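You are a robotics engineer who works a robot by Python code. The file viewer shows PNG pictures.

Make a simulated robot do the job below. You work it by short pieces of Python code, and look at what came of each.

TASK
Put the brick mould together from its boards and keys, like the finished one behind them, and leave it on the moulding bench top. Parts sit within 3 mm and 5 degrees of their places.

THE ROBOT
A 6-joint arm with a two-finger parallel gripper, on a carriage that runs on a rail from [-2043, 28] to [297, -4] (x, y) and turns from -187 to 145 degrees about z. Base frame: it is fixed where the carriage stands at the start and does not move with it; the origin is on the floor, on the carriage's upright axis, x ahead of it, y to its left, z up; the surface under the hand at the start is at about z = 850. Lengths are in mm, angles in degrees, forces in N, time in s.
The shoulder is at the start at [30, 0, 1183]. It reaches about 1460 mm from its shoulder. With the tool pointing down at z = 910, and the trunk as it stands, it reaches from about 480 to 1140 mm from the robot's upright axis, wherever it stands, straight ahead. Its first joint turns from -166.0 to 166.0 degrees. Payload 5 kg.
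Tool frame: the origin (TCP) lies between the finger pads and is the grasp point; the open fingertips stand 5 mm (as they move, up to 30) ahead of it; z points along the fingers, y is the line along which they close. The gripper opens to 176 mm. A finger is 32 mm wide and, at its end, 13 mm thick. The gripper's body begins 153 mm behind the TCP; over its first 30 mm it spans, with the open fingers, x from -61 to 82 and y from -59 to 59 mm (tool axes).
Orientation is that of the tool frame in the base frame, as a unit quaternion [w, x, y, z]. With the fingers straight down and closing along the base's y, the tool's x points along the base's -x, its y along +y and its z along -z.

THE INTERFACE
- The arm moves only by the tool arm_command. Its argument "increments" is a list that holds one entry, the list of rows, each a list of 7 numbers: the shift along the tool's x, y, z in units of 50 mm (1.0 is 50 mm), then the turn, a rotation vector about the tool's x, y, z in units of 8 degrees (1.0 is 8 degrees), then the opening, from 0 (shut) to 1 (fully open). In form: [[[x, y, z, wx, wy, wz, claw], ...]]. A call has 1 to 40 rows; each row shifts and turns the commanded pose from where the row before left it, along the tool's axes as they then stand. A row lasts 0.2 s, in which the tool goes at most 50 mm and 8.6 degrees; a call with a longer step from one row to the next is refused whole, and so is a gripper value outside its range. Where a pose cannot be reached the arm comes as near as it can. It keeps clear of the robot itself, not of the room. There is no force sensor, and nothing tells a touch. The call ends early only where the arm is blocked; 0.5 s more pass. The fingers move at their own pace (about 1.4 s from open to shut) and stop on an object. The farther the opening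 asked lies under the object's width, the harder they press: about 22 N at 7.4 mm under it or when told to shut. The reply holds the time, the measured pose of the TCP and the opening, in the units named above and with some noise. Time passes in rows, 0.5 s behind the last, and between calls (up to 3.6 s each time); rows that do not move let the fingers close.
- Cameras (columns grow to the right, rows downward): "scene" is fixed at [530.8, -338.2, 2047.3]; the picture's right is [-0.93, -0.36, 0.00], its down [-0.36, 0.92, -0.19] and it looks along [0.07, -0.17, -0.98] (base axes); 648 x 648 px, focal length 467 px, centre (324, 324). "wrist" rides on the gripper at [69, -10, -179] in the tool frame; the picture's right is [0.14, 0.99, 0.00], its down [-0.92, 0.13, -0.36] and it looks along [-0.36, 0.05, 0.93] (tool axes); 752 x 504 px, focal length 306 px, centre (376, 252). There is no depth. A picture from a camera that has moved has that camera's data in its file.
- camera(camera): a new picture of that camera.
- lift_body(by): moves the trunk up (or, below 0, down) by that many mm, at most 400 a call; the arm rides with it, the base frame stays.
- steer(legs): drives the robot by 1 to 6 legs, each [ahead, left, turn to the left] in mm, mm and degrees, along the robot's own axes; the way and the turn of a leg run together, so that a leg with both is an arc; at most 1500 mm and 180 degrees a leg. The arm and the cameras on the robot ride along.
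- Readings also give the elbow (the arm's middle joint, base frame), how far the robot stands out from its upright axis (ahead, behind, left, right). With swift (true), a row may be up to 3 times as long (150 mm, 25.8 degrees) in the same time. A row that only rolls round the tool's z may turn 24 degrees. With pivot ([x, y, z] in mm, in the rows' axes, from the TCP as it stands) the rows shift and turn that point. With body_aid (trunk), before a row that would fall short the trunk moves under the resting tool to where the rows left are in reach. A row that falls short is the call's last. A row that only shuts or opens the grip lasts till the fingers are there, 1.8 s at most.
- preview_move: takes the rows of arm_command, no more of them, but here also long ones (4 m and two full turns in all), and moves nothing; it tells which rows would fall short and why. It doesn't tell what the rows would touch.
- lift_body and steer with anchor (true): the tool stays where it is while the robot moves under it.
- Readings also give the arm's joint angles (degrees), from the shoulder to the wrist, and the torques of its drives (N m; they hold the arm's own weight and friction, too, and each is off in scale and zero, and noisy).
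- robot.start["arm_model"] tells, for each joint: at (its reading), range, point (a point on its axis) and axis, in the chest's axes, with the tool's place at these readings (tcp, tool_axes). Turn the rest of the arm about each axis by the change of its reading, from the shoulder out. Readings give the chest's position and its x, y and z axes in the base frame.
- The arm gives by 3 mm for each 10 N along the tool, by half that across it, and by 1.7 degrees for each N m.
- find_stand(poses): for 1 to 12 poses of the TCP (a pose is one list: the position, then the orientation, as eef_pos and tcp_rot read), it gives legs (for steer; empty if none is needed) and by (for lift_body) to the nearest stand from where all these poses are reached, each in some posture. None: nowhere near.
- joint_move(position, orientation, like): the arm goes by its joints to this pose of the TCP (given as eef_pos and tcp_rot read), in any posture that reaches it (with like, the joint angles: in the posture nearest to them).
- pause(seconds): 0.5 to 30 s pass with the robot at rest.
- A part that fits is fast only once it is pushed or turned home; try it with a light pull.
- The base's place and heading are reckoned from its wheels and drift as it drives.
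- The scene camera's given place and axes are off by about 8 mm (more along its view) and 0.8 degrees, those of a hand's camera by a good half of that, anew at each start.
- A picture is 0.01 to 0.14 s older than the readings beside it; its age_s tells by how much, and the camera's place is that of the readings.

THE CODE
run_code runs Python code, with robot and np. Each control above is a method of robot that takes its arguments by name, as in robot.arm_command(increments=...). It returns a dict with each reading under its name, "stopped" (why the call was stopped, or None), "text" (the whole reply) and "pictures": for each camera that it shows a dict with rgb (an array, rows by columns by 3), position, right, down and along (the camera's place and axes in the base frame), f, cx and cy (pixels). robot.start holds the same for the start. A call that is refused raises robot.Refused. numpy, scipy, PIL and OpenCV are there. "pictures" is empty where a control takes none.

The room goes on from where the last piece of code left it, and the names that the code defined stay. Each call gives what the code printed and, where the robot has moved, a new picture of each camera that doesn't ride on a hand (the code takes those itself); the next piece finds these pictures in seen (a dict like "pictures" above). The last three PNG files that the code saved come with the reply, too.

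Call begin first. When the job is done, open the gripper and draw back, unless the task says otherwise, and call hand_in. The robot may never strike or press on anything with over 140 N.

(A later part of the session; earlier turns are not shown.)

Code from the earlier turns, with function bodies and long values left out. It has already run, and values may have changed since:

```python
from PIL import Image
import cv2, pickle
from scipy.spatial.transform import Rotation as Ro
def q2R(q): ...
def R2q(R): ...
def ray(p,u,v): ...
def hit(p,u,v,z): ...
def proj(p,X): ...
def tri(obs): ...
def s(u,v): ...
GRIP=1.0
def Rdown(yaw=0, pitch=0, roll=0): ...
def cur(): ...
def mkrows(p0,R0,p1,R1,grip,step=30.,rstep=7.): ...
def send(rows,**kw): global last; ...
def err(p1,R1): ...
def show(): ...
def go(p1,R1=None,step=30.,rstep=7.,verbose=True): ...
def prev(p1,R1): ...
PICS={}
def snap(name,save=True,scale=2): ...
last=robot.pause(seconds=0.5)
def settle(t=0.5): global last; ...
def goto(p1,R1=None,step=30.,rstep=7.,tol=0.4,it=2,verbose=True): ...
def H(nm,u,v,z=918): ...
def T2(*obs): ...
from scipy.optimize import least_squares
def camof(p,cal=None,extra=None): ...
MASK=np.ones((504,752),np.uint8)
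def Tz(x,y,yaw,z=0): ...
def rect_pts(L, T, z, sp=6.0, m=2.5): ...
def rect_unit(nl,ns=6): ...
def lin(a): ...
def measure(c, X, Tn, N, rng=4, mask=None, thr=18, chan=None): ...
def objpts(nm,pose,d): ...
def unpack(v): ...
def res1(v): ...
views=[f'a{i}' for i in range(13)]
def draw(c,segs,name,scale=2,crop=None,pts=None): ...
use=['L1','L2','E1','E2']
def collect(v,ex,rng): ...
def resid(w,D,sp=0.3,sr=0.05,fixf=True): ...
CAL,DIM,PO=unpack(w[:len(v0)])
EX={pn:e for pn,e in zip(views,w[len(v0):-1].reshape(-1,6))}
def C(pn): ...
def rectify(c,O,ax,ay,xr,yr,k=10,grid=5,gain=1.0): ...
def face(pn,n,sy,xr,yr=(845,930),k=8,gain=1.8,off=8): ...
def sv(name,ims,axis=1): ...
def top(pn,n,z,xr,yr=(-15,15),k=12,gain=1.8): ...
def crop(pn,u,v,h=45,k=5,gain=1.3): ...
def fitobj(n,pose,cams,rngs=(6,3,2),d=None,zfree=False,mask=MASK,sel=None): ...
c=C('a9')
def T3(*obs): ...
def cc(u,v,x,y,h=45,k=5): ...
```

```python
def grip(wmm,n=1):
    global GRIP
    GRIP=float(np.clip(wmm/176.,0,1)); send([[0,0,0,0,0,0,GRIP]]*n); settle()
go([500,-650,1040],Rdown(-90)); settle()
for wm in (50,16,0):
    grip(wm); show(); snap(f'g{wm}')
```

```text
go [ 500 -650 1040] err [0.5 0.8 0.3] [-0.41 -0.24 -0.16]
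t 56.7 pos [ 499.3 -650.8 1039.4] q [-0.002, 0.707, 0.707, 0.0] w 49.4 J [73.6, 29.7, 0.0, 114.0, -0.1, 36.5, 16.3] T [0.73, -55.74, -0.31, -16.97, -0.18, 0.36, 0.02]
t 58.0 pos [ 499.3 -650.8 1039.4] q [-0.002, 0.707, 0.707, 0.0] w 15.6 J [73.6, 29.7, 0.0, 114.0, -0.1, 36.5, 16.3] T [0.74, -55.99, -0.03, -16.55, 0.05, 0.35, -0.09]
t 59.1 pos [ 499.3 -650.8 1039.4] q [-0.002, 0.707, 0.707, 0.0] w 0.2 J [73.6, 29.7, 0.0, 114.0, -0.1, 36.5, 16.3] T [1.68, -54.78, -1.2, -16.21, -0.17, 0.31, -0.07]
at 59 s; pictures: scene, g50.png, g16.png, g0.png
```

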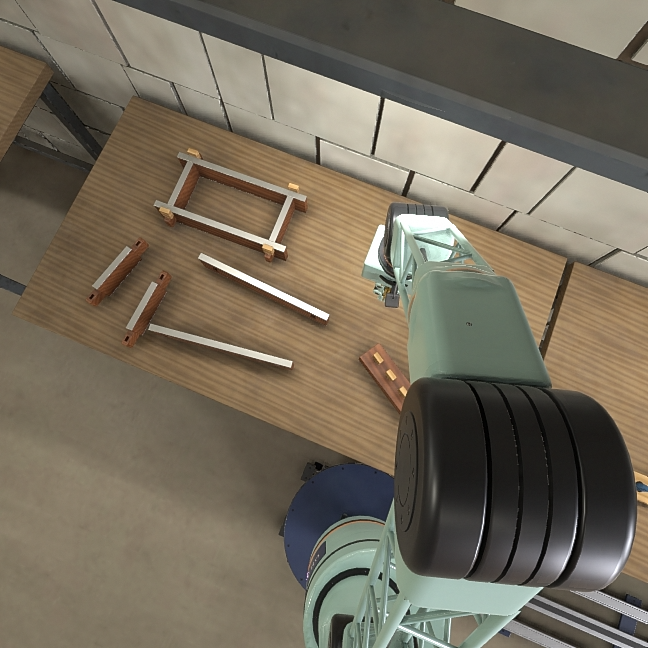

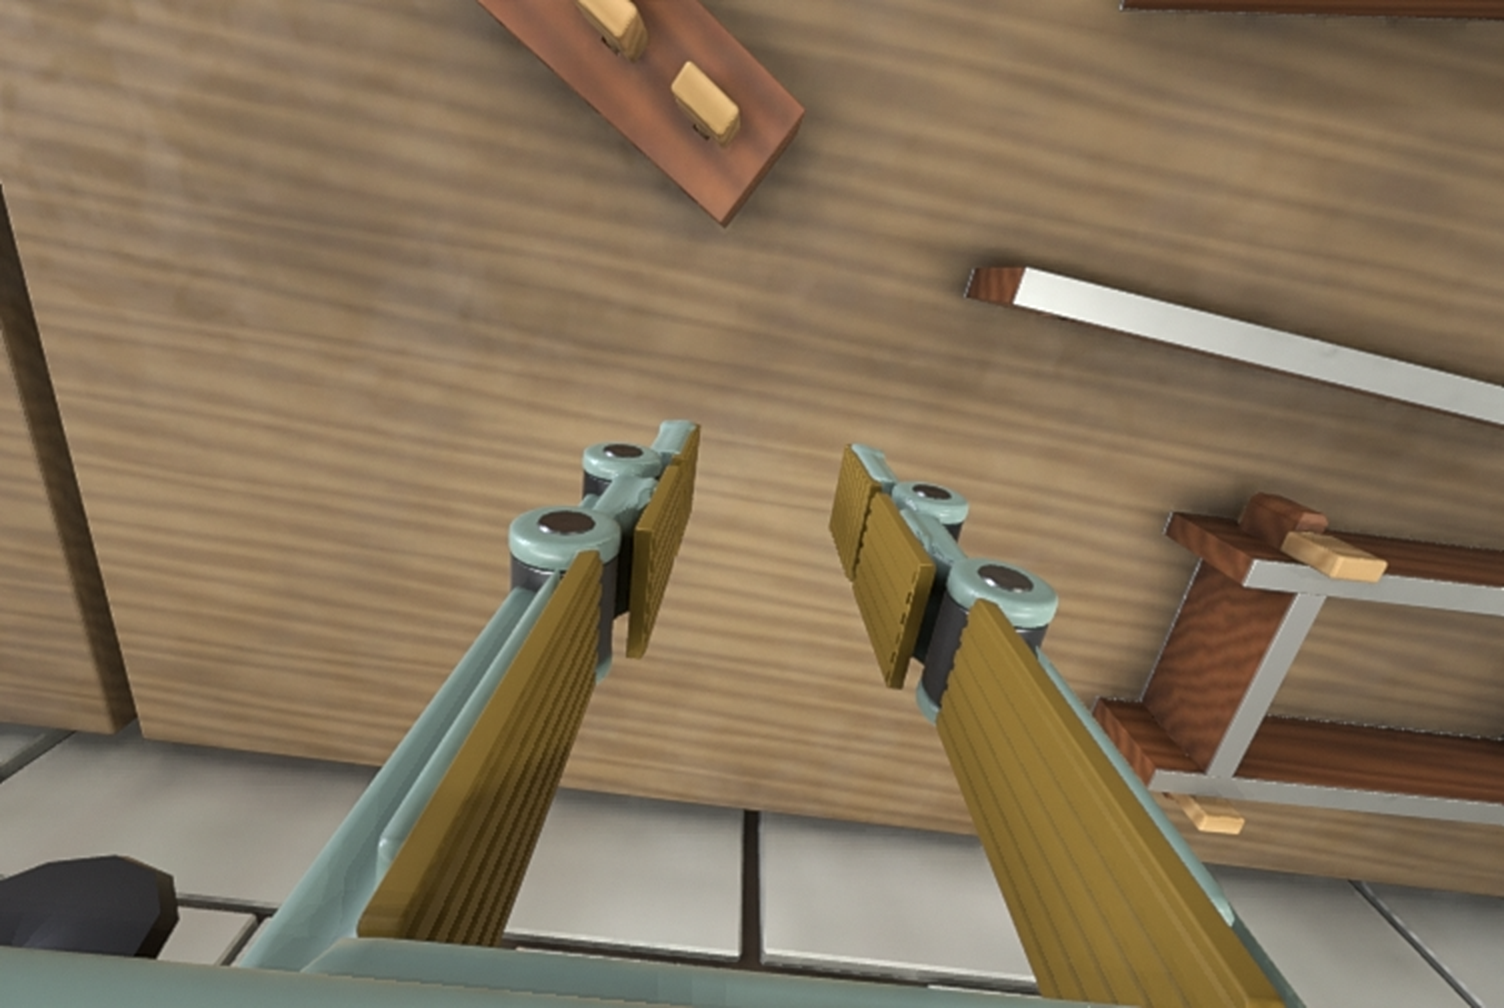

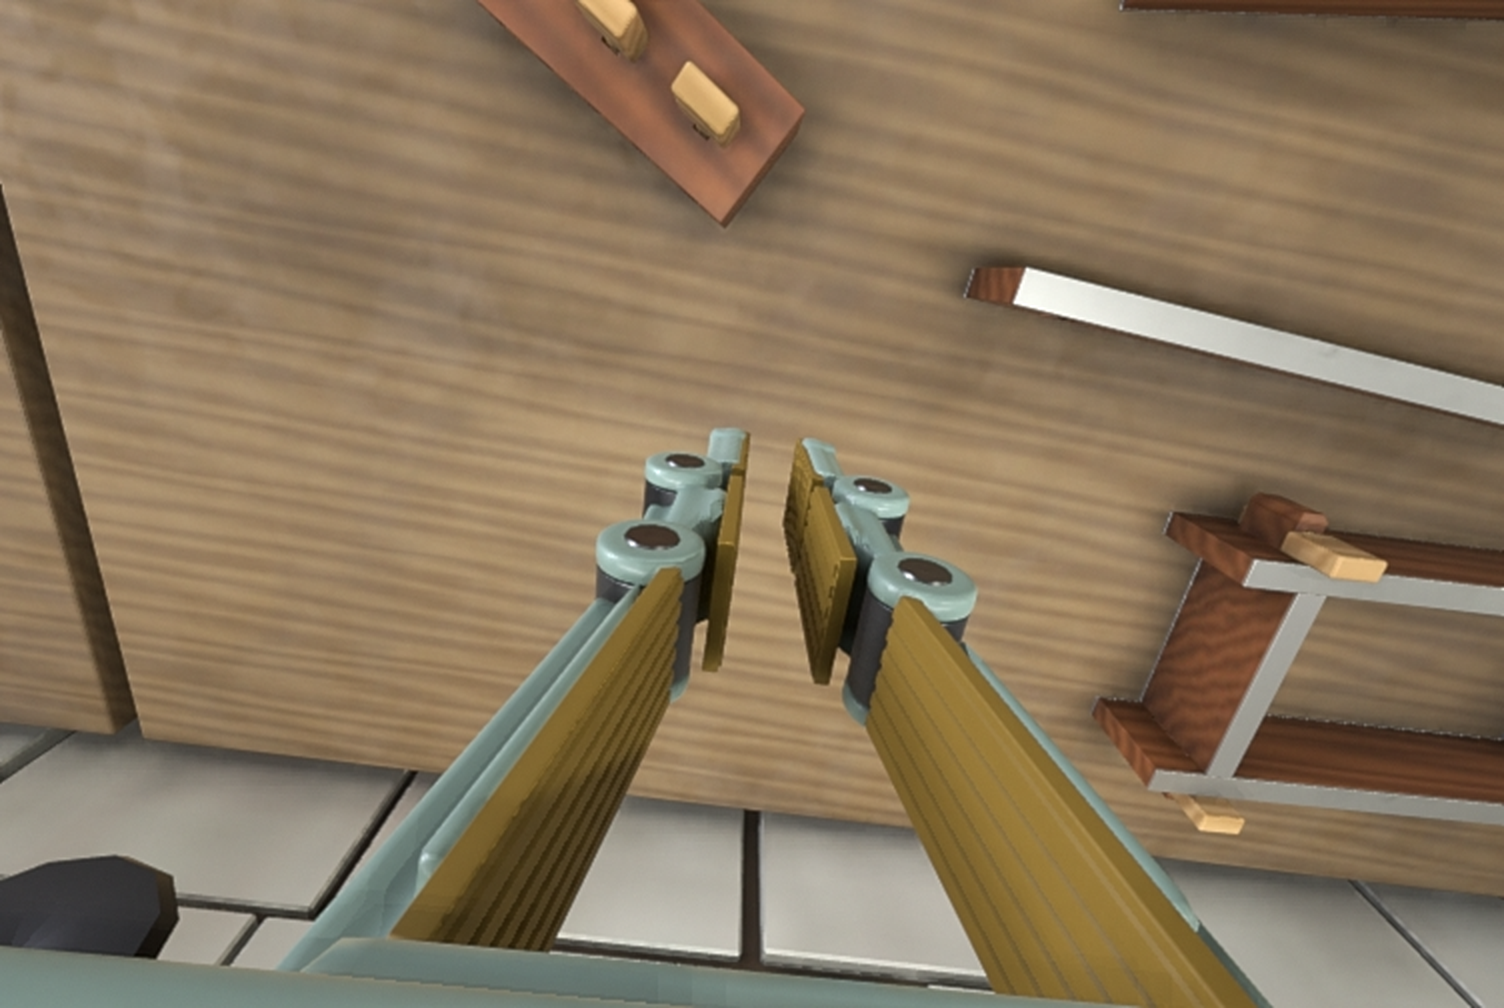

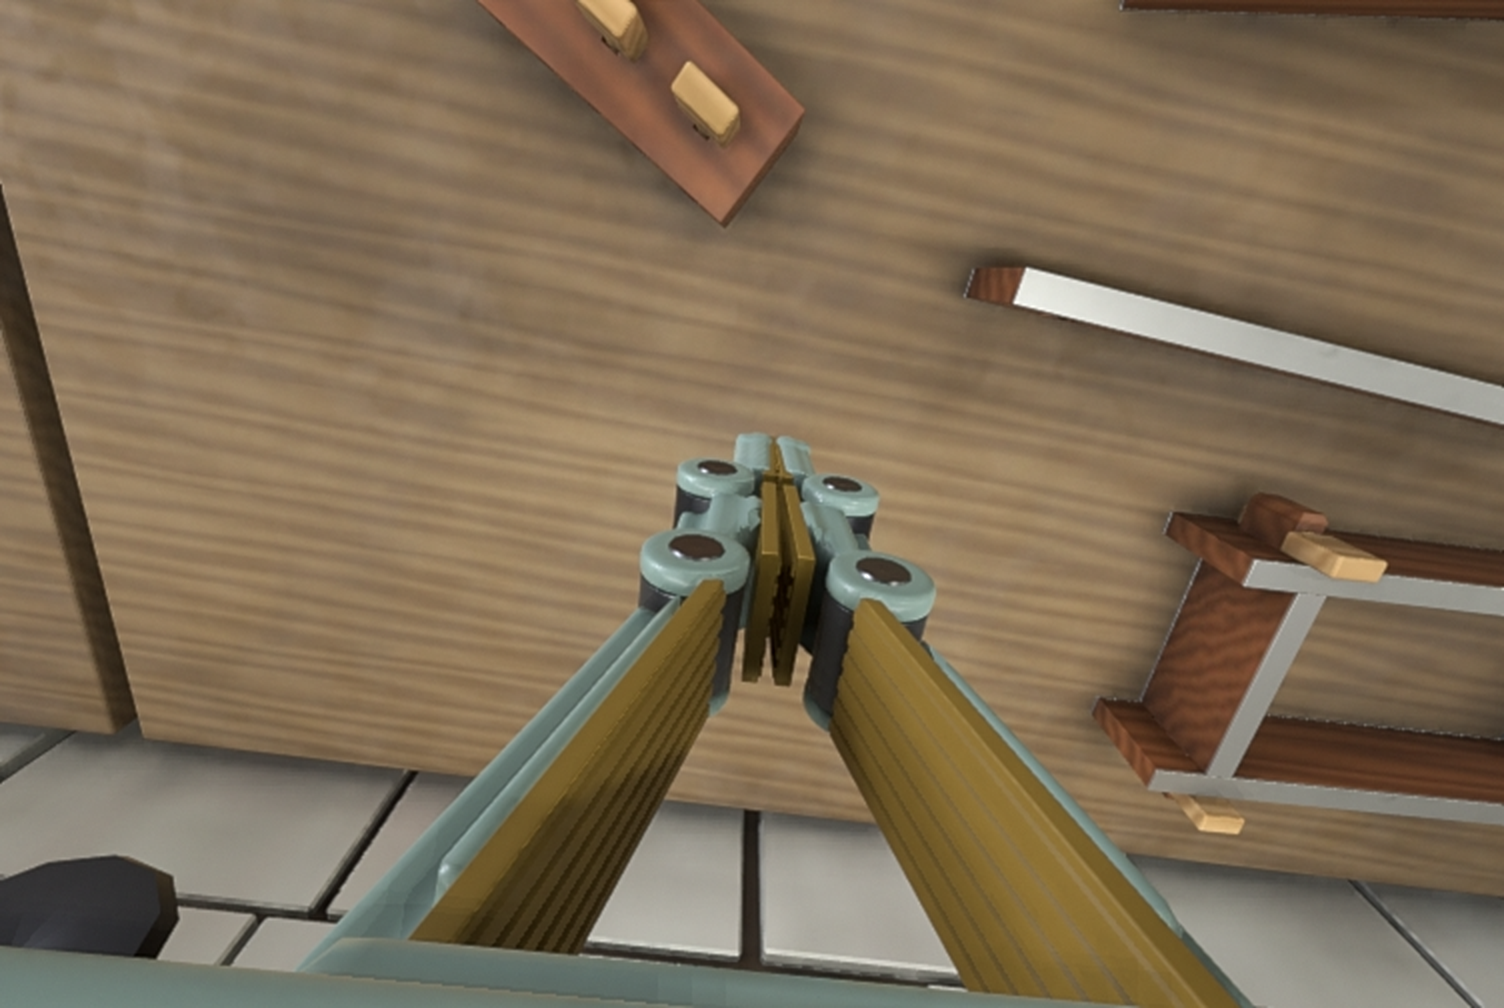

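```python
def toolray(pn,u,v):
    c=camof(PICS[pn]); p,R=PICS[pn]['tcp']; o,d=ray(c,u/2,v/2); return R.T@(o-p),R.T@d
def onplane(pn,u,v,ax,val):
    o,d=toolray(pn,u,v); return o+d*(val-o[ax])/d[ax]
print('cam in tool',toolray('g50',752,504))
for pn,wd,L,Rr in [('k0',176,[(484,417),(486,514),(410,453),(416,570)],[(1058,494),(1027,582),(1135,548),(1097,652)]),('g50',49.4,[(700,427),(692,510)],[(851,445),(829,523)]),('g16',15.6,[(749,434)],[(800,440)])]:
    print(pn,[onplane(pn,*x,1,-wd/2) for x in L],[onplane(pn,*x,1,wd/2) for x in Rr])
    print('   x=14',onplane(pn,*L[0],0,14),onplane(pn,*Rr[0],0,14))
print(onplane('g0',775,437,0,14))
grip(50)
def nudge(d,rv=(0,0,0),n=1,wait=0.5):
    p,R=cur(); t=R.T@np.asarray(d,float)/50/n; a=R.T@np.asarray(rv,float)/8/n
    ok=send([[float(x) for x in t]+[float(x) for x in a]+[GRIP]]*n)
    if wait: settle(wait)
    return ok
p0=cur()[0]
for d in [(0,0,0),(0.5,0,0),(0.5,0,0),(0.5,0,0),(0.5,0,0),(-0.5,0,0),(-0.5,0,0),(-0.5,0,0),(-0.5,0,0),(0,0.5,0),(0,0.5,0),(0,0.5,0),(0,-0.5,0),(0,-0.5,0),(0,-0.5,0),(0,0,-0.5),(0,0,-0.5),(0,0,-0.5),(0,0,.5),(0,0,.5),(0,0,.5)]:
    nudge(d); print(d,cur()[0]-p0,last['tcp_rot'])
```

```text
cam in tool (array([  68.07,  -15.17, -177.28]), array([-0.36,  0.05,  0.93]))
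k0 [array([ 14.79, -88.  ,   5.65]), array([-17.62, -88.  ,   5.87]), array([ 16.22, -88.  , -37.56]), array([-15.03, -88.  , -38.27])] [array([18.06, 88.  , -4.06]), array([-12.59,  88.  ,  -3.73]), array([ 18.79,  88.  , -43.62]), array([-10.37,  88.  , -45.13])]
   x=14 [ 14.   -89.1    8.34] [14.   96.07  9.82]
g50 [array([ 20.16, -24.7 ,   7.2 ]), array([-10.97, -24.7 ,  15.29])] [array([18.33, 24.7 , 17.5 ]), array([-14.39,  24.7 ,  28.11])]
   x=14 [ 14.   -25.92  30.9 ] [14.   28.17 34.46]
g16 [array([ 6.56, -7.8 , 58.92])] [array([17.62,  7.8 , 17.63])]
   x=14 [14.   -8.69 30.34] [14.    9.45 31.63]
[14.    0.52 31.08]
(0, 0, 0) [0. 0. 0.] [-0.002, 0.707, 0.707, 0.0]
(0.5, 0, 0) [-0.5 -0.2 -0.1] [-0.002, 0.707, 0.707, 0.0]
(0.5, 0, 0) [-0.5 -0.2 -0.1] [-0.002, 0.707, 0.707, 0.0]
(0.5, 0, 0) [1.3 0.2 0.8] [-0.002, 0.707, 0.707, 0.0]
(0.5, 0, 0) [ 1.  -0.1  0. ] [-0.002, 0.707, 0.707, 0.0]
(-0.5, 0, 0) [ 1.  -0.1  0. ] [-0.002, 0.707, 0.707, 0.0]
(-0.5, 0, 0) [ 1.8 -0.2 -0.8] [-0.002, 0.707, 0.707, 0.0]
(-0.5, 0, 0) [ 1.3 -1.1 -0.6] [-0.002, 0.707, 0.707, 0.0]
(-0.5, 0, 0) [-0.4  0.   0.1] [-0.002, 0.707, 0.707, 0.0]
(0, 0.5, 0) [-0.5  0.2 -1.1] [-0.002, 0.707, 0.707, 0.0]
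(0, 0.5, 0) [ 0.9  0.5 -0.9] [-0.002, 0.707, 0.707, 0.0]
(0, 0.5, 0) [0.4 2.5 0.5] [-0.002, 0.707, 0.707, 0.0]
(0, -0.5, 0) [0.4 2.5 0.5] [-0.002, 0.707, 0.707, 0.0]
(0, -0.5, 0) [-0.2  0.5  0.1] [-0.002, 0.707, 0.707, 0.0]
(0, -0.5, 0) [0.4 1.7 1.1] [-0.002, 0.707, 0.707, 0.0]
(0, 0, -0.5) [0.4 1.6 0.3] [-0.002, 0.707, 0.707, 0.0]
(0, 0, -0.5) [0.4 1.5 0.4] [-0.002, 0.707, 0.707, 0.0]
(0, 0, -0.5) [-0.7  0.8 -1.2] [-0.002, 0.707, 0.707, 0.0]
(0, 0, 0.5) [-0.7  0.9 -1.2] [-0.002, 0.707, 0.707, 0.0]
(0, 0, 0.5) [ 1.4  1.2 -0.4] [-0.002, 0.707, 0.707, 0.0]
(0, 0, 0.5) [ 1.6  0.1 -0.7] [-0.002, 0.707, 0.707, 0.0]
at 80 s; pictures: scene
```

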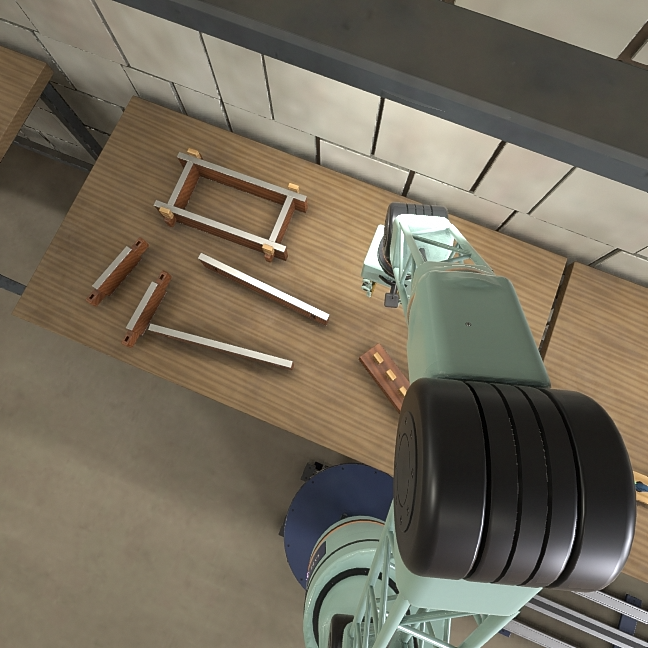

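```python
def gray(p): return cv2.cvtColor(p['rgb'],cv2.COLOR_RGB2GRAY)
ref=snap('t0',False); cref=camof(ref)
pts=np.array([(790/2,112/2),(724/2,222/2),(1026/2,268/2),(1014/2,302/2),(966/2,294/2),(1245/2,582/2),(1168/2,515/2),(1155/2,780/2),(690/2,66/2),(1385/2,565/2),(130/2,720/2)],np.float32)
zz=[901,901,923.3,923.3,853,923.3,853,923.3,936,937,853]
Xs=np.array([hit(cref,u+.5,v+.5,z) for (u,v),z in zip(pts,zz)])
def relpose(p):
    q,st,e=cv2.calcOpticalFlowPyrLK(gray(ref),gray(p),pts.reshape(-1,1,2),None,winSize=(15,15),maxLevel=2,criteria=(3,50,0.001))
    q=q.reshape(-1,2)+0.5
    def f(x): return np.r_[(proj(camof(ref,None,x),Xs)-q).ravel(),x[3:]*5]
    so=least_squares(f,np.zeros(6),loss='soft_l1',f_scale=0.1); return so.x,np.std(so.fun)
p0=cur()[0]; acc=np.zeros(3)
for d in [(0,0,0),(0.5,0,0),(0.5,0,0),(0.5,0,0),(-0.5,0,0),(-0.5,0,0),(-0.5,0,0),(0,0.5,0),(0,0.5,0),(0,-0.5,0),(0,-0.5,0),(0,0,-0.5),(0,0,-0.5),(0,0,.5),(0,0,.5),(0.2,0,0),(0.2,0,0),(0.2,0,0)]:
    nudge(d); acc+=d; p=snap('t',False); print(acc,'read',cur()[0]-p0,'camgiven',p['position']-ref['position'],'seen',*relpose(p))
```

```text
[0. 0. 0.] read [0. 0. 0.] camgiven [0. 0. 0.] seen [ 0.02 -0.02  0.    0.    0.    0.01] 0.0592241082540932
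[0.5 0.  0. ] read [0. 0. 0.] camgiven [0. 0. 0.] seen [-0.01  0.07  0.07  0.    0.   -0.01] 0.12596291709337448
[1. 0. 0.] read [0.2 0.5 0.6] camgiven [ 0.5 -0.1  0. ] seen [ 0.99  0.39  0.1  -0.    0.01  0.01] 0.07616575359785044
[1.5 0.  0. ] read [0.2 0.4 0.9] camgiven [ 1.  -0.2 -0.6] seen [ 1.87  0.75  0.08  0.    0.   -0.01] 0.08881373086065628
[1. 0. 0.] read [-0.2  0.  -0.2] camgiven [ 1.1 -1.2 -0.4] seen [ 0.9   0.44 -0.94 -0.    0.   -0.01] 0.0881229580831305
[0.5 0.  0. ] read [-0.5  1.   0.4] camgiven [ 0.   0.5 -1.3] seen [-0.18  0.06 -0.86  0.   -0.   -0.01] 0.16198145313061907
[0. 0. 0.] read [-0.6 -0.1  1. ] camgiven [-0.3  0.5  0. ] seen [-0.01  0.02  0.1  -0.    0.01 -0.  ] 0.07997589804929961
[0.  0.5 0. ] read [-0.6 -0.1  1. ] camgiven [-0.3  0.5 -0.1] seen [-0.01 -0.06  0.11  0.   -0.    0.01] 0.2046508707161415
[0. 1. 0.] read [-0.7  2.5  2.2] camgiven [0.6 0.8 0.5] seen [ 0.5   1.36  0.12  0.    0.01 -0.  ] 0.1564211412042445
[0.  0.5 0. ] read [-0.7  2.5  2.1] camgiven [0.6 0.8 0.5] seen [ 0.46  1.34  0.12  0.    0.   -0.01] 0.1271977895609436
[0. 0. 0.] read [0.4 0.6 1. ] camgiven [ 2.2 -0.8 -0.4] seen [ 0.88  0.4   0.13 -0.    0.01  0.01] 0.07088889267794252
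[ 0.   0.  -0.5] read [-0.7  0.8  1.2] camgiven [ 0.3 -0.4 -0.9] seen [-0.05  0.13  0.28 -0.    0.01 -0.01] 0.382223406052733
[ 0.  0. -1.] read [-0.3  0.2 -0.8] camgiven [-1.1 -0.2 -1.8] seen [-0.01  0.06 -0.89 -0.01  0.01  0.01] 0.0449577580297379
[ 0.   0.  -0.5] read [-0.3  0.2 -0.8] camgiven [-1.1 -0.2 -1.7] seen [-0.    0.11 -0.85 -0.01  0.01 -0.  ] 0.10738701842402733
[0. 0. 0.] read [-0.7  0.2  0.5] camgiven [-0.1  0.1  0.1] seen [-0.01  0.04  0.19 -0.    0.01 -0.  ] 0.1251392170851633
[0.2 0.  0. ] read [-0.6  0.7  2.9] camgiven [-1.5 -1.2  0.5] seen [-0.04 -0.04  1.12 -0.   -0.    0.  ] 0.05416178233656712
[0.4 0.  0. ] read [-0.6  0.7  2.9] camgiven [-1.5 -1.2  0.5] seen [-0.01  0.02  1.12 -0.    0.    0.  ] 0.08212143908307123
[0.6 0.  0. ] read [0.  0.9 2.2] camgiven [ 2.2 -0.3  0.2] seen [ 0.88  0.48  1.24 -0.    0.   -0.01] 0.18548338167842976
at 96 s; pictures: scene
```

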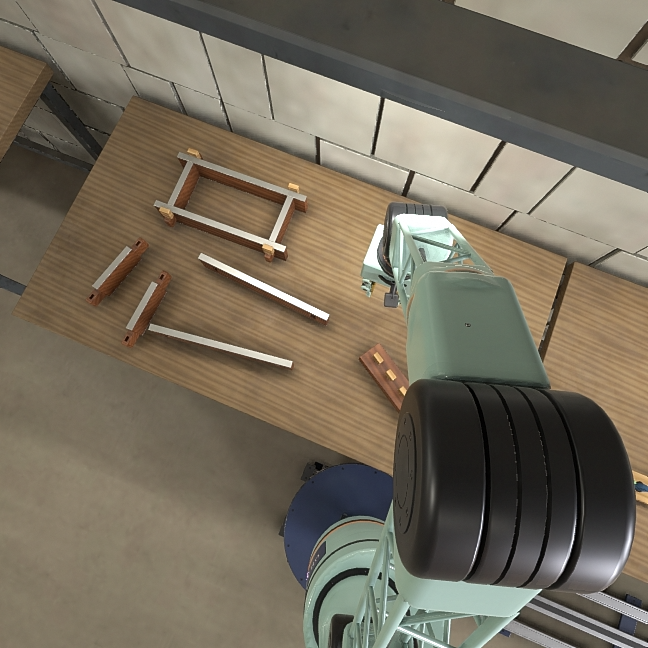

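```python
qk=R2q(Rdown(-122))
print(robot.find_stand(poses=[[329.6,-443.4,952]+qk,[329.6,-443.4,1030]+qk,[1154,-494,905]+R2q(Rdown(-105)),[1154,-494,1050]+R2q(Rdown(-105))]))
go([520,-560,1170],Rdown(-90)); settle()
last=robot.lift_body(by=-100); settle(); show(); print(last['chest position'],last['trunk travel left (down, up)'])
print(prev([329.6,-443.4,952],Rdown(-122)))
print(prev([1154,-494,905],Rdown(-105)))
```

```text
{'stopped': None, 'text': 'legs: []\nby: 0.0', 'legs': [], 'by': 0.0, 'pictures': {}}
go [ 520 -560 1170] err [ 0.2 -0.2  1.9] [-0.16  0.16  0.  ]
t 100.2 pos [ 519.4 -559.9 1068.2] q [0.001, 0.707, 0.707, 0.002] w 49.9 J [69.4, 16.2, 0.0, 117.7, 0.3, 46.1, 20.3] T [1.29, -42.25, -0.19, -19.16, -0.17, 0.42, -0.08]
[281.1, -3.7, 1083.6] [-50.0, 300.0]
every row is in reach
every row is in reach
at 100 s; pictures: scene
```

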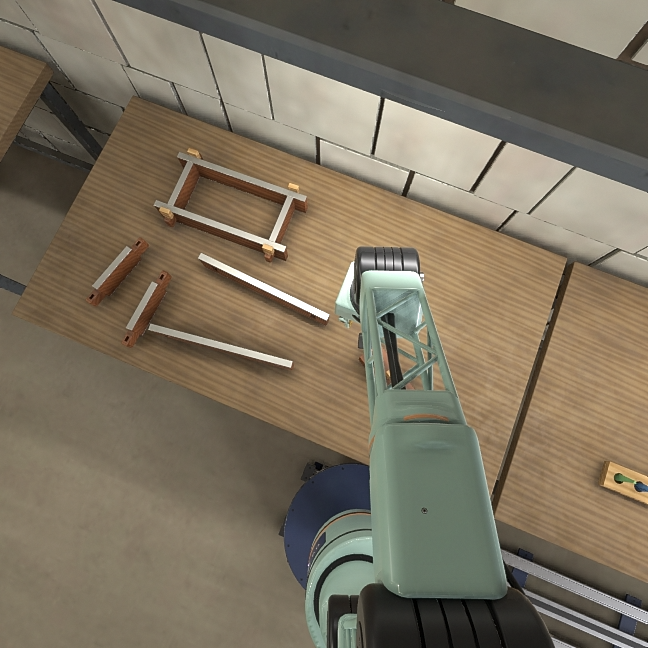

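```python
CMD=None
def jm(p,R):
    global last,CMD
    last=robot.joint_move(position=[float(x) for x in p],orientation=R2q(R),like=last['joint angles'])
    if last['stopped']: print('STOPPED',last['stopped'])
    CMD=[np.array(p,float),R.copy()]; settle()
HIST=[]
def mv(p1=None,R1=None,step=30.,rstep=7.,wait=0.5,verbose=True,ease=True):
    global CMD
    p0,R0=CMD
    p1=p0 if p1 is None else np.array(p1,float); R1=R0 if R1 is None else R1
    ok=send(mkrows(p0,R0,p1,R1,GRIP,step,rstep))
    CMD=[p1.copy(),R1.copy()]
    if wait: settle(wait)
    e,er=err(p1,R1); HIST.append((p1.copy(),R1.copy(),-e,-er,last['joint angles']))
    if verbose: print('mv',p1,'read-cmd',-e,-er,'w',last['gripper_width'])
    if not ok: raise RuntimeError('stopped: '+str(last['stopped']))
def rel(d=(0,0,0),yaw=0,**kw): mv(CMD[0]+np.asarray(d,float),Ro.from_euler('z',yaw,degrees=True).as_matrix()@CMD[1],**kw)
def pm(polys):
    M=np.ones((504,752),np.uint8)
    for poly in polys: cv2.fillPoly(M,[(np.array(poly)/2).astype(np.int32)],0)
    return M
BODY=[(0,865),(120,848),(185,880),(185,945),(300,950),(335,930),(1140,995),(1504,1000),(1504,1008),(0,1008)]
L50=np.array([(660,414),(706,420),(700,515),(648,665),(615,675),(600,690),(505,950),(235,965),(504,590),(504,520),(578,495),(578,445),(650,435)]);R50=np.array([(846,438),(888,446),(900,475),(950,478),(975,500),(970,550),(1030,555),(1064,590),(1050,650),(1300,1008),(1035,1008),(930,725),(910,705),(885,695),(823,525)])
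L16=np.array([(708,422),(754,426),(748,520),(726,676),(690,695),(672,710),(553,955),(275,970),(592,600),(592,535),(640,510),(640,455),(704,445)]);R16=np.array([(796,432),(836,438),(845,470),(895,472),(915,495),(910,545),(950,552),(982,585),(972,650),(1265,1008),(992,1008),(858,725),(838,700),(810,690),(778,520)])
def maskfor(wd):
    if wd>150: return MASK
    a=(wd-15.6)/(49.4-15.6)
    return pm([BODY,L16+(L50-L16)*a,R16+(R50-R16)*a])
LL,LE,TH,ZT=360.8,129.9,16.3,923.35
def pose6(x,y,yaw,z=ZT): return np.array([x,y,z,0,0,yaw],float)
def RT(p): return Ro.from_euler('xyz',p[3:],degrees=True).as_matrix(),np.array(p[:3])
def P6(R,t): return np.r_[t,Ro.from_matrix(R).as_euler('xyz',degrees=True)]
def rectfeat(L,T,z,cx=0,cy=0,nl=20,ns=6,sign=1,fl=0.97,fs=0.65):
    U,Tn,N=rect_unit(nl,ns); U=U.copy()
    U[:2*nl,0]*=fl/0.97; U[2*nl:,1]*=fs/0.65
    return np.c_[cx+U[:,0]*L/2,cy+U[:,1]*T/2,np.full(len(U),z)],Tn,N*sign
SLOT=dict(L=13.7,T=7.2,c=87.9,z=-17.6)
def feats(n):
    if n[0] in 'LM' and n not in('M3','M4'): return [('strip',)+rectfeat(LL,TH,0,nl=60)]
    if n[0]=='E': return [('strip',)+rectfeat(LE,TH,0,nl=24)]+[('slot',)+rectfeat(SLOT['L'],SLOT['T'],SLOT['z'],sg*SLOT['c'],0,6,3,-1,0.65,0.4) for sg in(-1,1)]
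    if n in('M3','M4'): return [('strip',)+tuple(a[:48] for a in rectfeat(LE,TH,0,nl=24))]
    if n[0]=='K': return [('key',)+rectfeat(KEY['L'],KEY['T'],0,nl=8,ns=4,fl=0.75,fs=0.5)]
KEY=dict(L=26,T=11)
def boxes(n):
    if n[0]=='K': return [(np.array([0,0,-15.5]),np.array([13,5.5,15.5]))]
    if n[0]=='E' or n in('M3','M4'): return [(np.array([0,0,-35.]),np.array([65,8,35.])),(np.array([0,0,-35.1]),np.array([103,8,17.5]))]
    return [(np.array([0,0,-35.]),np.array([180,8,35.]))]
def occluded(c,X,poses,margin=0.0):
    occ=np.zeros(len(X),bool)
    for n,p in poses.items():
        R,t=RT(p); o=R.T@(c['position']-t); Y=(X-t)@R
        for cen,h in boxes(n):
            d=Y-o; d[np.abs(d)<1e-9]=1e-9
            t1=(cen-h-margin-o)/d;t2=(cen+h+margin-o)/d
            tn=np.minimum(t1,t2).max(1);tf=np.maximum(t1,t2).min(1)
            occ|=(tn<tf)&(tn>0)&((1-tn)*np.linalg.norm(d,axis=1)>5)
    return occ
def getobs(c,mask,n,pose,rng,poses):
    R,t=RT(pose); out=[]
    rgb=c['rgb'].astype(float)
    for kind,X,Tn,N in feats(n):
        Xw=X@R.T+t
        if kind=='strip':
            ok,q,nn=measure(c,Xw,Tn@R.T,N@R.T,rng,mask)
            qi=np.clip((q-2.5*nn).astype(int),0,[751,503]); col=rgb[qi[:,1],qi[:,0]]
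            ok&=(np.abs(col[:,0]-col[:,2])<0.17*col[:,0]+3)&(col[:,1]-col[:,0]<14)
        elif kind=='slot':
            ok,q,nn=measure(c,Xw,Tn@R.T,N@R.T,min(rng,3),mask,30,rgb[:,:,0])
            qi=np.clip((q+2*nn).astype(int),0,[751,503]); col=rgb[qi[:,1],qi[:,0]]
            ok&=col[:,0]<75
        else:
            ok,q,nn=measure(c,Xw,Tn@R.T,N@R.T,min(rng,4),mask,15,rgb[:,:,1])
        ok&=~occluded(c,Xw,poses,1.0 if kind!='slot' else 0.0)
        out.append((X[ok],q[ok],nn[ok]))
    return [np.concatenate(a) for a in zip(*out)]
OBJ={n:pose6(*PO[n]) for n in use}
OBJ['M1']=pose6(950.2,-693.5,1.15);OBJ['M2']=pose6(952.3,-839.4,1.15);OBJ['M3']=pose6(810.6,-770,91.15);OBJ['M4']=pose6(1091.3,-764,91.15)
FLAT=np.array([5,5,.05,.02,.02,3.]);FREE=np.array([5,5,3,2,2,3.])
def solve(vs,free={},rngs=(6,3,2),sp=0.8,sr=0.12,commit=True,skip=(),verbose=True):
    ex={pn:np.array(EX.get(pn,np.zeros(6))) for pn in vs}
    poses={n:p.copy() for n,p in OBJ.items() if n not in skip}; pri={n:poses[n].copy() for n in free}
    for n in free:
        if free[n][2]<0.1 and n[0]!='K': pri[n][2:5]=[ZT,0,0]
    fn=list(free)
    for rng in rngs:
        D=[]
        for k,pn in enumerate(vs):
            c=camof(PICS[pn],None,ex[pn]); m=maskfor(PICS[pn]['width'])
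            for n,p in poses.items():
                X,q,nn=getobs(c,m,n,p,rng,poses)
                if len(X)>2: D.append((k,n,X,q,nn))
        def f(x):
            E=x[:6*len(vs)].reshape(-1,6); ps=dict(poses); ps.update(zip(fn,x[6*len(vs):].reshape(-1,6)))
            cs=[camof(PICS[pn],None,E[k]) for k,pn in enumerate(vs)]; rt={n:RT(p) for n,p in ps.items()}
            o=np.concatenate([((proj(cs[k],X@rt[n][0].T+rt[n][1])-q)*nn).sum(1)/0.3 for k,n,X,q,nn in D])
            o=np.sign(o)*np.sqrt(np.log1p(o*o))
            return np.concatenate([o,(E/[sp,sp,sp,sr,sr,sr]).ravel()]+[(ps[n]-pri[n])/free[n] for n in fn])
        x=np.concatenate([ex[pn] for pn in vs]+[poses[n] for n in fn])
        so=least_squares(f,x,max_nfev=40,x_scale='jac'); x=so.x
        ex=dict(zip(vs,x[:6*len(vs)].reshape(-1,6))); poses.update(zip(fn,x[6*len(vs):].reshape(-1,6)))
    npt=sum(len(d[2]) for d in D); cnt={}; i0=0; rs={}
    for k,n,X,q,nn in D:
        cnt[n]=cnt.get(n,0)+len(X); rs.setdefault(n,[]).append(so.fun[i0:i0+len(X)]); i0+=len(X)
    sd=np.sqrt(np.diag(np.linalg.inv(so.jac.T@so.jac)))[6*len(vs):].reshape(-1,6)
    if verbose:
        print('pts/med px',{n:(cnt[n],round(float(np.median(np.abs(np.concatenate(rs[n])))*0.3),2)) for n in cnt})
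        for pn in vs[-3:]: print('  ex',pn,ex[pn])
        for n,s_ in zip(fn,sd): print('  ',n,poses[n],'d',poses[n]-OBJ[n],'sd',s_)
    if commit:
        EX.update(ex); OBJ.update({n:poses[n] for n in fn})
    return poses,ex
def wire(n,p,col=(0,255,0)):
    R,t=RT(p); S=[]
    def rect(L,T,z,cx=0):
        c4=[np.array([cx+a*L/2,b*T/2,z]) for a,b in[(-1,-1),(1,-1),(1,1),(-1,1)]]
        for i in range(4): S.append((R@c4[i]+t,R@c4[(i+1)%4]+t,col))
    if n[0]=='K': rect(KEY['L'],KEY['T'],0)
    elif n[0]=='E' or n in('M3','M4'):
        rect(LE,TH,0)
        for sg in(-1,1): rect(SLOT['L'],SLOT['T'],SLOT['z'],sg*SLOT['c'])
    else: rect(LL,TH,0)
    return S
def overlay(pn,scale=2,crop=None,name=None,extra=[]):
    return draw(C(pn),sum([wire(n,p) for n,p in OBJ.items()],[])+extra,name or pn,scale,crop)
solve(views,{n:FLAT for n in OBJ});
jm([800,-450,1020],Rdown(0)); print(err(*CMD))
mv([822,-413,1000],Rdown(6.6)); snap('b0',False); solve(['b0']); overlay('b0');
```

```text
pts/med px {'L1': (1180, 0.09), 'L2': (1128, 0.1), 'E1': (1002, 0.14), 'E2': (917, 0.18), 'M1': (931, 0.15), 'M2': (578, 0.21), 'M3': (320, 0.09), 'M4': (321, 0.18)}
  ex a10 [ 0.15 -0.37  0.52  0.01  0.04  0.  ]
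  ex a11 [ 0.06  0.26 -0.21  0.08  0.03  0.07]
  ex a12 [0.26 0.13 0.15 0.06 0.05 0.05]
   L1 [ 783.93 -587.88  923.4    -0.     -0.01   -4.79] d [ 0.06  0.22  0.05 -0.   -0.01 -0.  ] sd [0.24 0.24 0.04 0.02 0.02 0.03]
   L2 [ 822.54 -412.8   923.36    0.01    0.01    6.59] d [0.1  0.27 0.01 0.01 0.01 0.  ] sd [0.23 0.24 0.04 0.02 0.01 0.03]
   E1 [1041.41 -432.6   923.34    0.     -0.02   86.21] d [ 0.14  0.26 -0.01  0.   -0.02 -0.04] sd [0.23 0.24 0.04 0.02 0.02 0.04]
   E2 [1153.89 -493.66  923.36   -0.02    0.01   74.94] d [ 0.17  0.19  0.01 -0.02  0.01 -0.05] sd [0.24 0.27 0.04 0.02 0.02 0.04]
   M1 [ 950.02 -693.96  923.34   -0.03   -0.      1.  ] d [-0.18 -0.46 -0.01 -0.03 -0.   -0.15] sd [0.28 0.24 0.04 0.02 0.02 0.04]
   M2 [ 952.43 -839.8   923.32   -0.03   -0.      1.04] d [ 0.13 -0.4  -0.03 -0.03 -0.   -0.11] sd [0.34 0.27 0.05 0.02 0.02 0.05]
   M3 [ 810.65 -770.    923.34    0.     -0.     90.94] d [ 0.05  0.   -0.01  0.   -0.   -0.21] sd [0.3  5.   0.05 0.02 0.02 0.05]
   M4 [1091.82 -764.    923.35   -0.01    0.     90.98] d [ 0.52  0.   -0.   -0.01  0.   -0.17] sd [0.31 5.   0.05 0.02 0.02 0.06]
(array([ 0.9, -0.4, -0.8]), array([0.11, 0.11, 0.11]))
mv [ 822. -413. 1000.] read-cmd [1.6 0.3 1. ] [-0.12  0.11  0.05] w 49.9
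pts/med px {'L1': (91, 0.14), 'L2': (118, 0.13), 'E1': (62, 0.26), 'E2': (35, 0.24), 'M1': (105, 0.12), 'M3': (4, 0.15), 'M4': (23, 0.12)}
  ex b0 [-0.44 -0.64  0.86  0.07  0.04 -0.  ]
at 105 s; pictures: scene, b0.png
```

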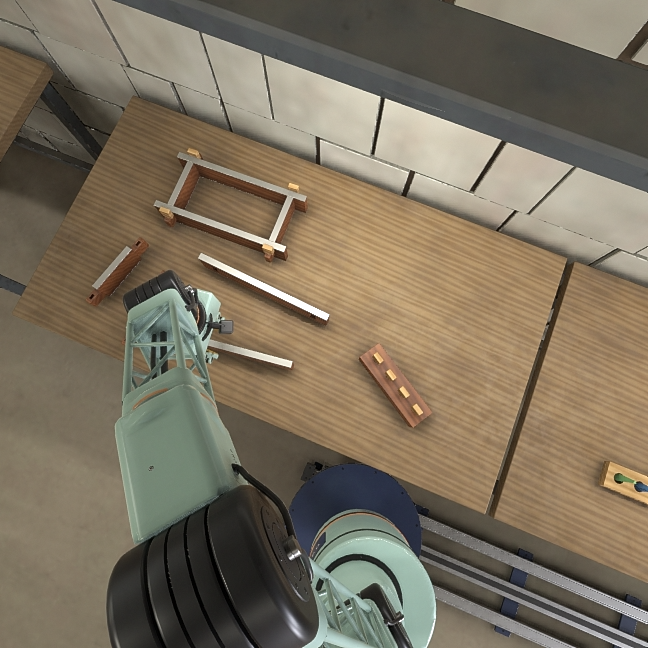

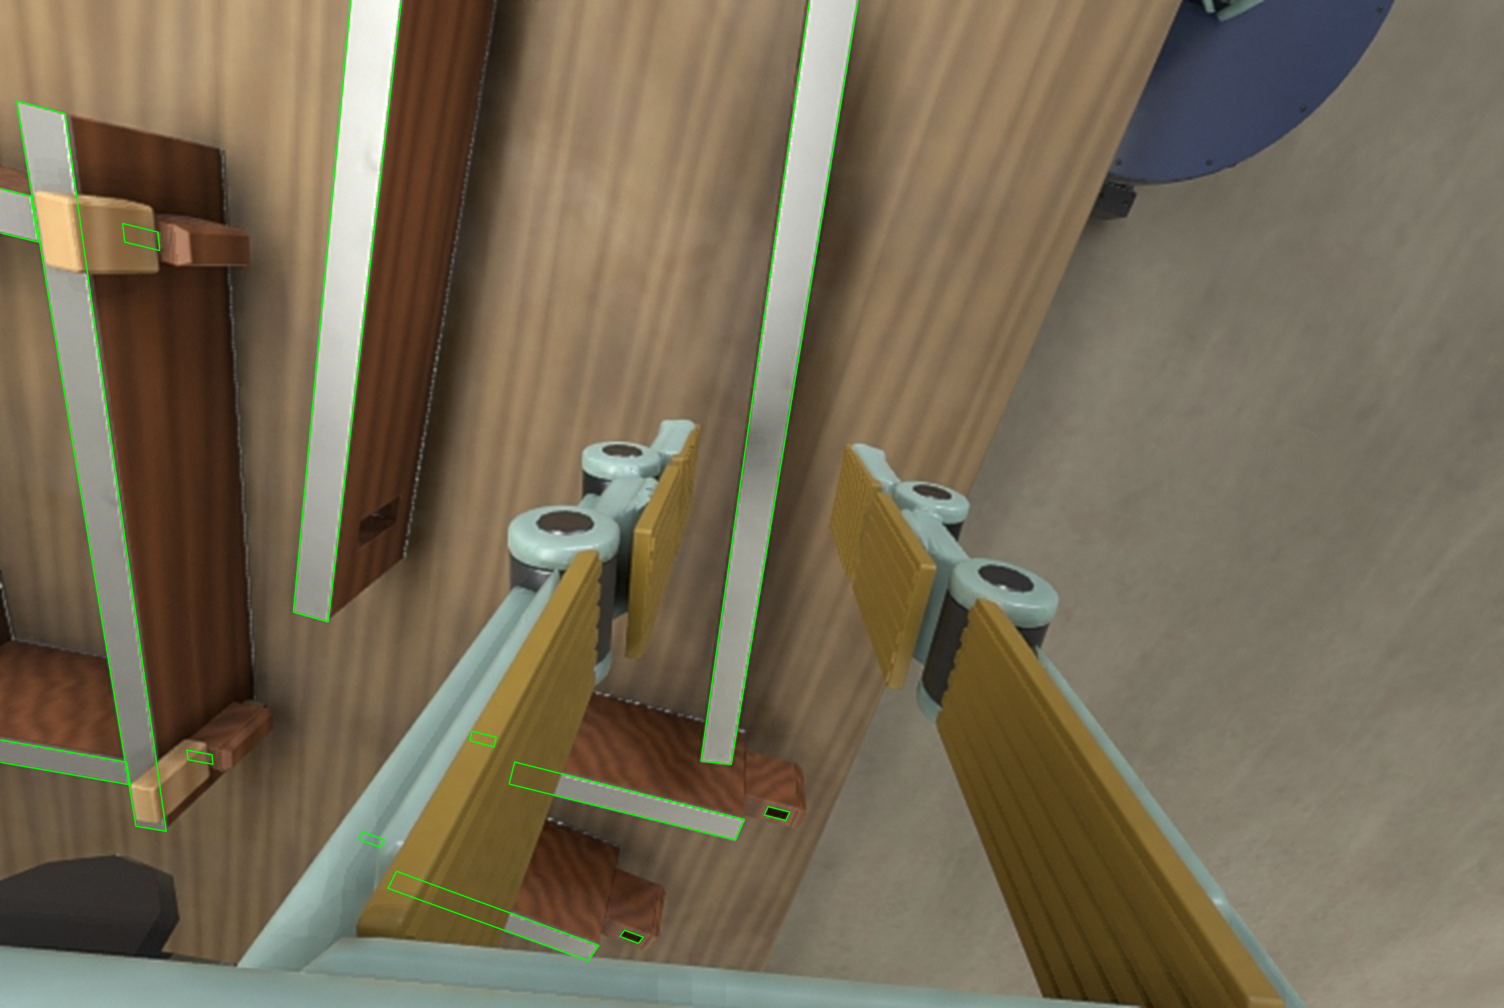

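```python
ts=[];Rs=[]
for pn,p in PICS.items():
    c=camof(p); tp,tR=p['tcp']; ts.append(tR.T@(c['position']-tp)); Rs.append(tR.T@np.stack([c['right'],c['down'],c['along']],1))
CT=np.mean(ts,0); CR=Ro.from_matrix(np.array(Rs)).mean().as_matrix(); print(CT,np.std(ts,0),len(ts))
def vtcp(pn):
    c=C(pn); R=np.stack([c['right'],c['down'],c['along']],1)@CR.T; return c['position']-R@CT,R
NS=[0]
def look(free={},name=None,rngs=(6,3,2),skip=(),img=True,verbose=True,**kw):
    NS[0]+=1; pn=name or f'v{NS[0]}'
    p=snap(pn,False); p['cmd']=(CMD[0].copy(),CMD[1].copy())
    solve([pn],free,rngs,skip=skip,verbose=verbose,**kw)
    tp,tR=vtcp(pn); print(pn,'vision tcp',tp,'-cmd',tp-CMD[0],np.degrees(Ro.from_matrix(tR@CMD[1].T).as_rotvec()))
    if img: overlay(pn)
    return pn
def intool(n,pn):
    tp,tR=vtcp(pn); R,t=RT(OBJ[n]); return tR.T@R,tR.T@(t-tp)
print(vtcp('b0'))
mv([822.5,-412.8,960],Rdown(6.59)); look(img=False)
mv([822.5,-412.8,912],step=12); pn=look(); print(intool('L2',pn))
```

```text
[  68.76  -14.92 -177.76] [0.71 1.12 0.58] 22
(array([ 823.05, -413.25, 1001.2 ]), array([[-0.99, -0.12, -0.  ],
       [-0.12,  0.99, -0.  ],
       [ 0.  , -0.  , -1.  ]]))
mv [ 822.5 -412.8  960. ] read-cmd [ 0.6  1.  -0.3] [-0.12  0.11  0.06] w 49.9
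pts/med px {'L1': (87, 0.15), 'L2': (113, 0.15), 'E1': (60, 0.23), 'M1': (40, 0.1), 'M4': (6, 0.23)}
  ex v1 [-0.79 -0.5   0.1   0.08  0.09  0.06]
v1 vision tcp [ 822.57 -411.58  960.1 ] -cmd [0.07 1.22 0.1 ] [-0.17  0.08  0.09]
mv [ 822.5 -412.8  912. ] read-cmd [-0.1  1.2  0.3] [-0.12  0.11  0.06] w 49.9
pts/med px {'L1': (81, 0.12), 'L2': (108, 0.19)}
  ex v2 [-0.55  0.29  0.45  0.01  0.12 -0.09]
v2 vision tcp [ 821.77 -411.56  911.39] -cmd [-0.73  1.24 -0.61] [-0.25  0.1   0.07]
(array([[-1., -0.,  0.],
       [-0.,  1., -0.],
       [-0., -0., -1.]]), array([ -0.6 ,  -1.38, -11.96]))
at 108 s; pictures: scene, v2.png
```

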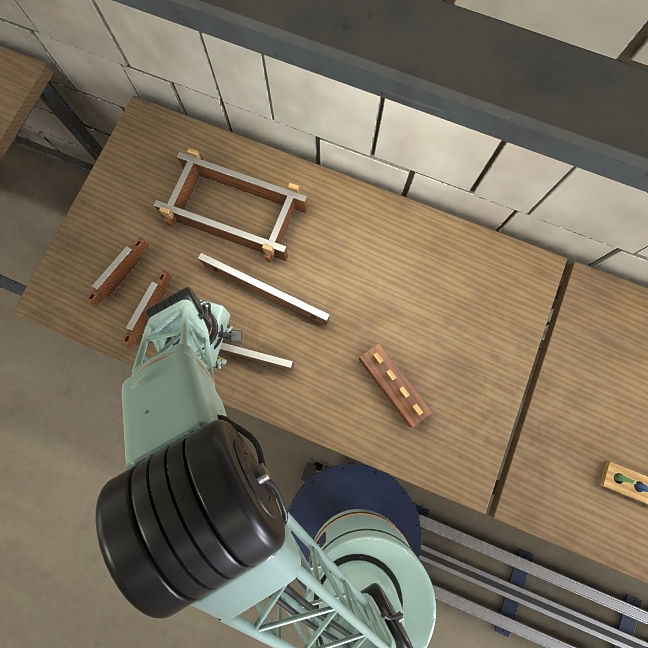

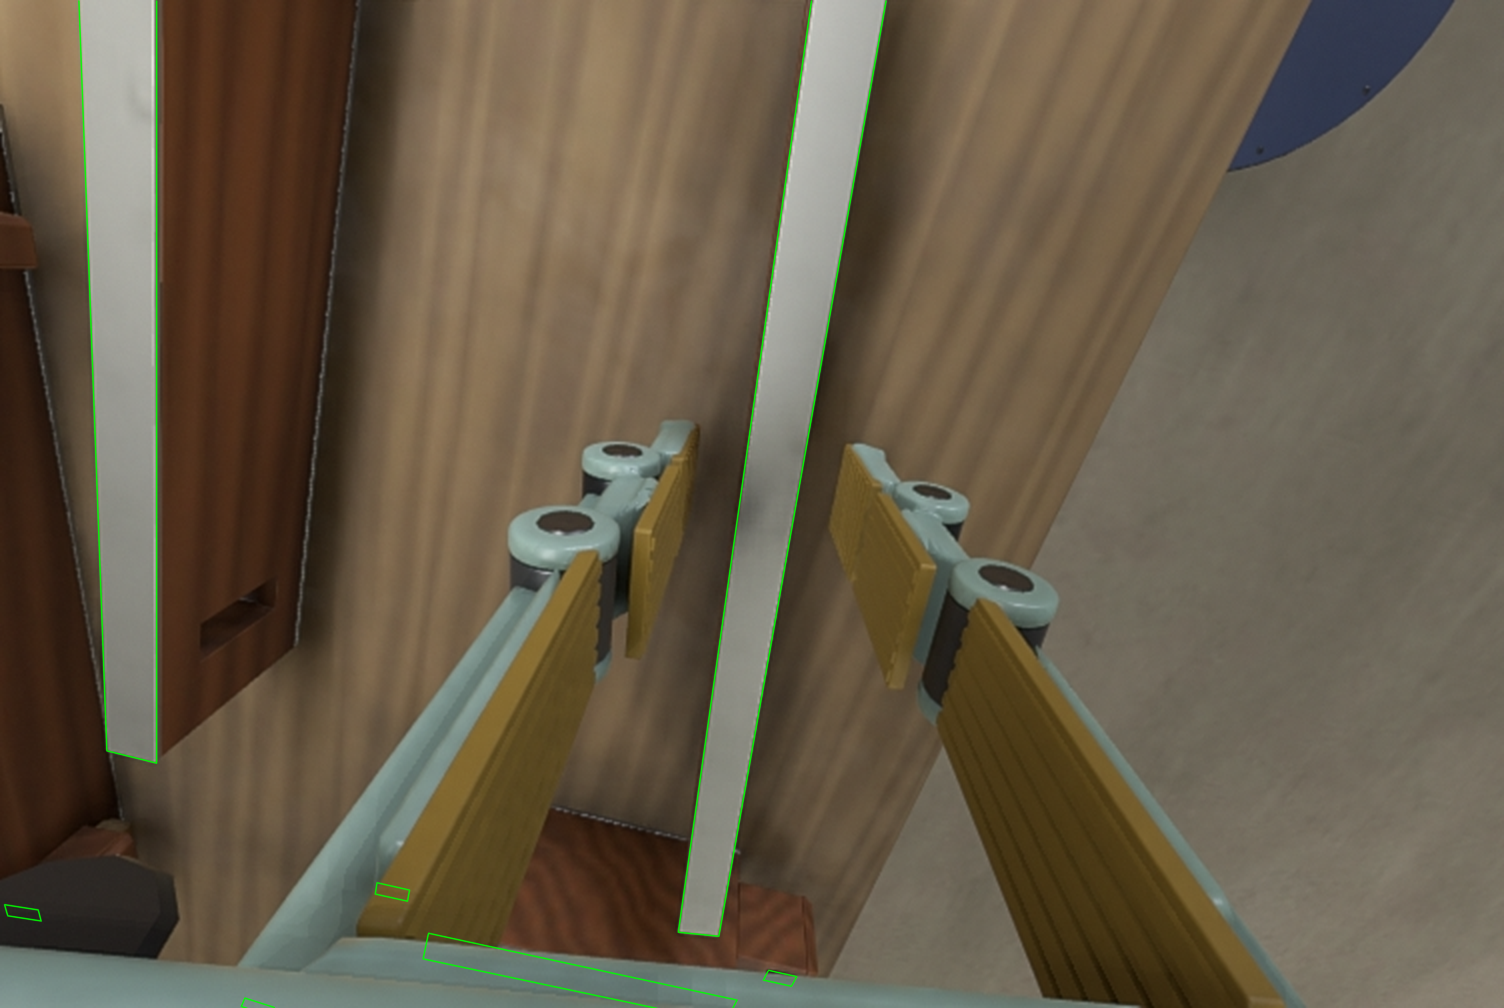

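```python
rel((0.1,-1.0,0)); grip(24); pn=look(img=False); print(intool('L2',pn)[1])
def torq(n=4):
    T=[]
    for i in range(n): settle(); T.append(last['joint torques'])
    return np.mean(T,0)
grip(0); show(); print(torq())
pn=look({'L2':np.array([2,2,.3,.3,.1,1])}); print(P6(*intool('L2',pn)))
```

```text
mv [ 822.6 -413.8  912. ] read-cmd [-0.2  0.1  1.2] [-0.12  0.11  0.06] w 49.9
pts/med px {'L1': (81, 0.14), 'L2': (102, 0.22)}
  ex v3 [-0.58 -0.53  0.33 -0.03  0.03  0.01]
v3 vision tcp [ 822.08 -412.54  912.39] -cmd [-0.52  1.26  0.39] [-0.25  0.08  0.09]
[ -0.4   -0.35 -10.96]
t 111.5 pos [ 822.4 -413.8  913.2] q [-0.001, -0.056, 0.998, -0.003] w 15.8 J [38.4, 30.4, 0.0, 117.6, -0.4, 31.9, -44.9] T [0.49, -55.85, 0.43, -14.87, -0.25, 0.12, -0.05]
[ -0.01 -54.83  -0.07 -15.56  -0.21   0.45  -0.13]
pts/med px {'L1': (81, 0.1), 'L2': (87, 0.06)}
  ex v4 [-1.51  1.5   2.22 -0.03  0.15 -0.17]
   L2 [ 823.73 -410.33  922.99   -0.1    -0.02    6.45] d [ 1.19  2.48 -0.36 -0.11 -0.04 -0.14] sd [0.65 0.34 0.28 0.29 0.09 0.07]
v4 vision tcp [ 820.85 -410.73  914.14] -cmd [-1.75  3.07  2.14] [-0.23  0.2  -0.14]
[  -2.87    0.05   -8.86 -179.9     0.25 -180.  ]
at 114 s; pictures: scene, v4.png
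```

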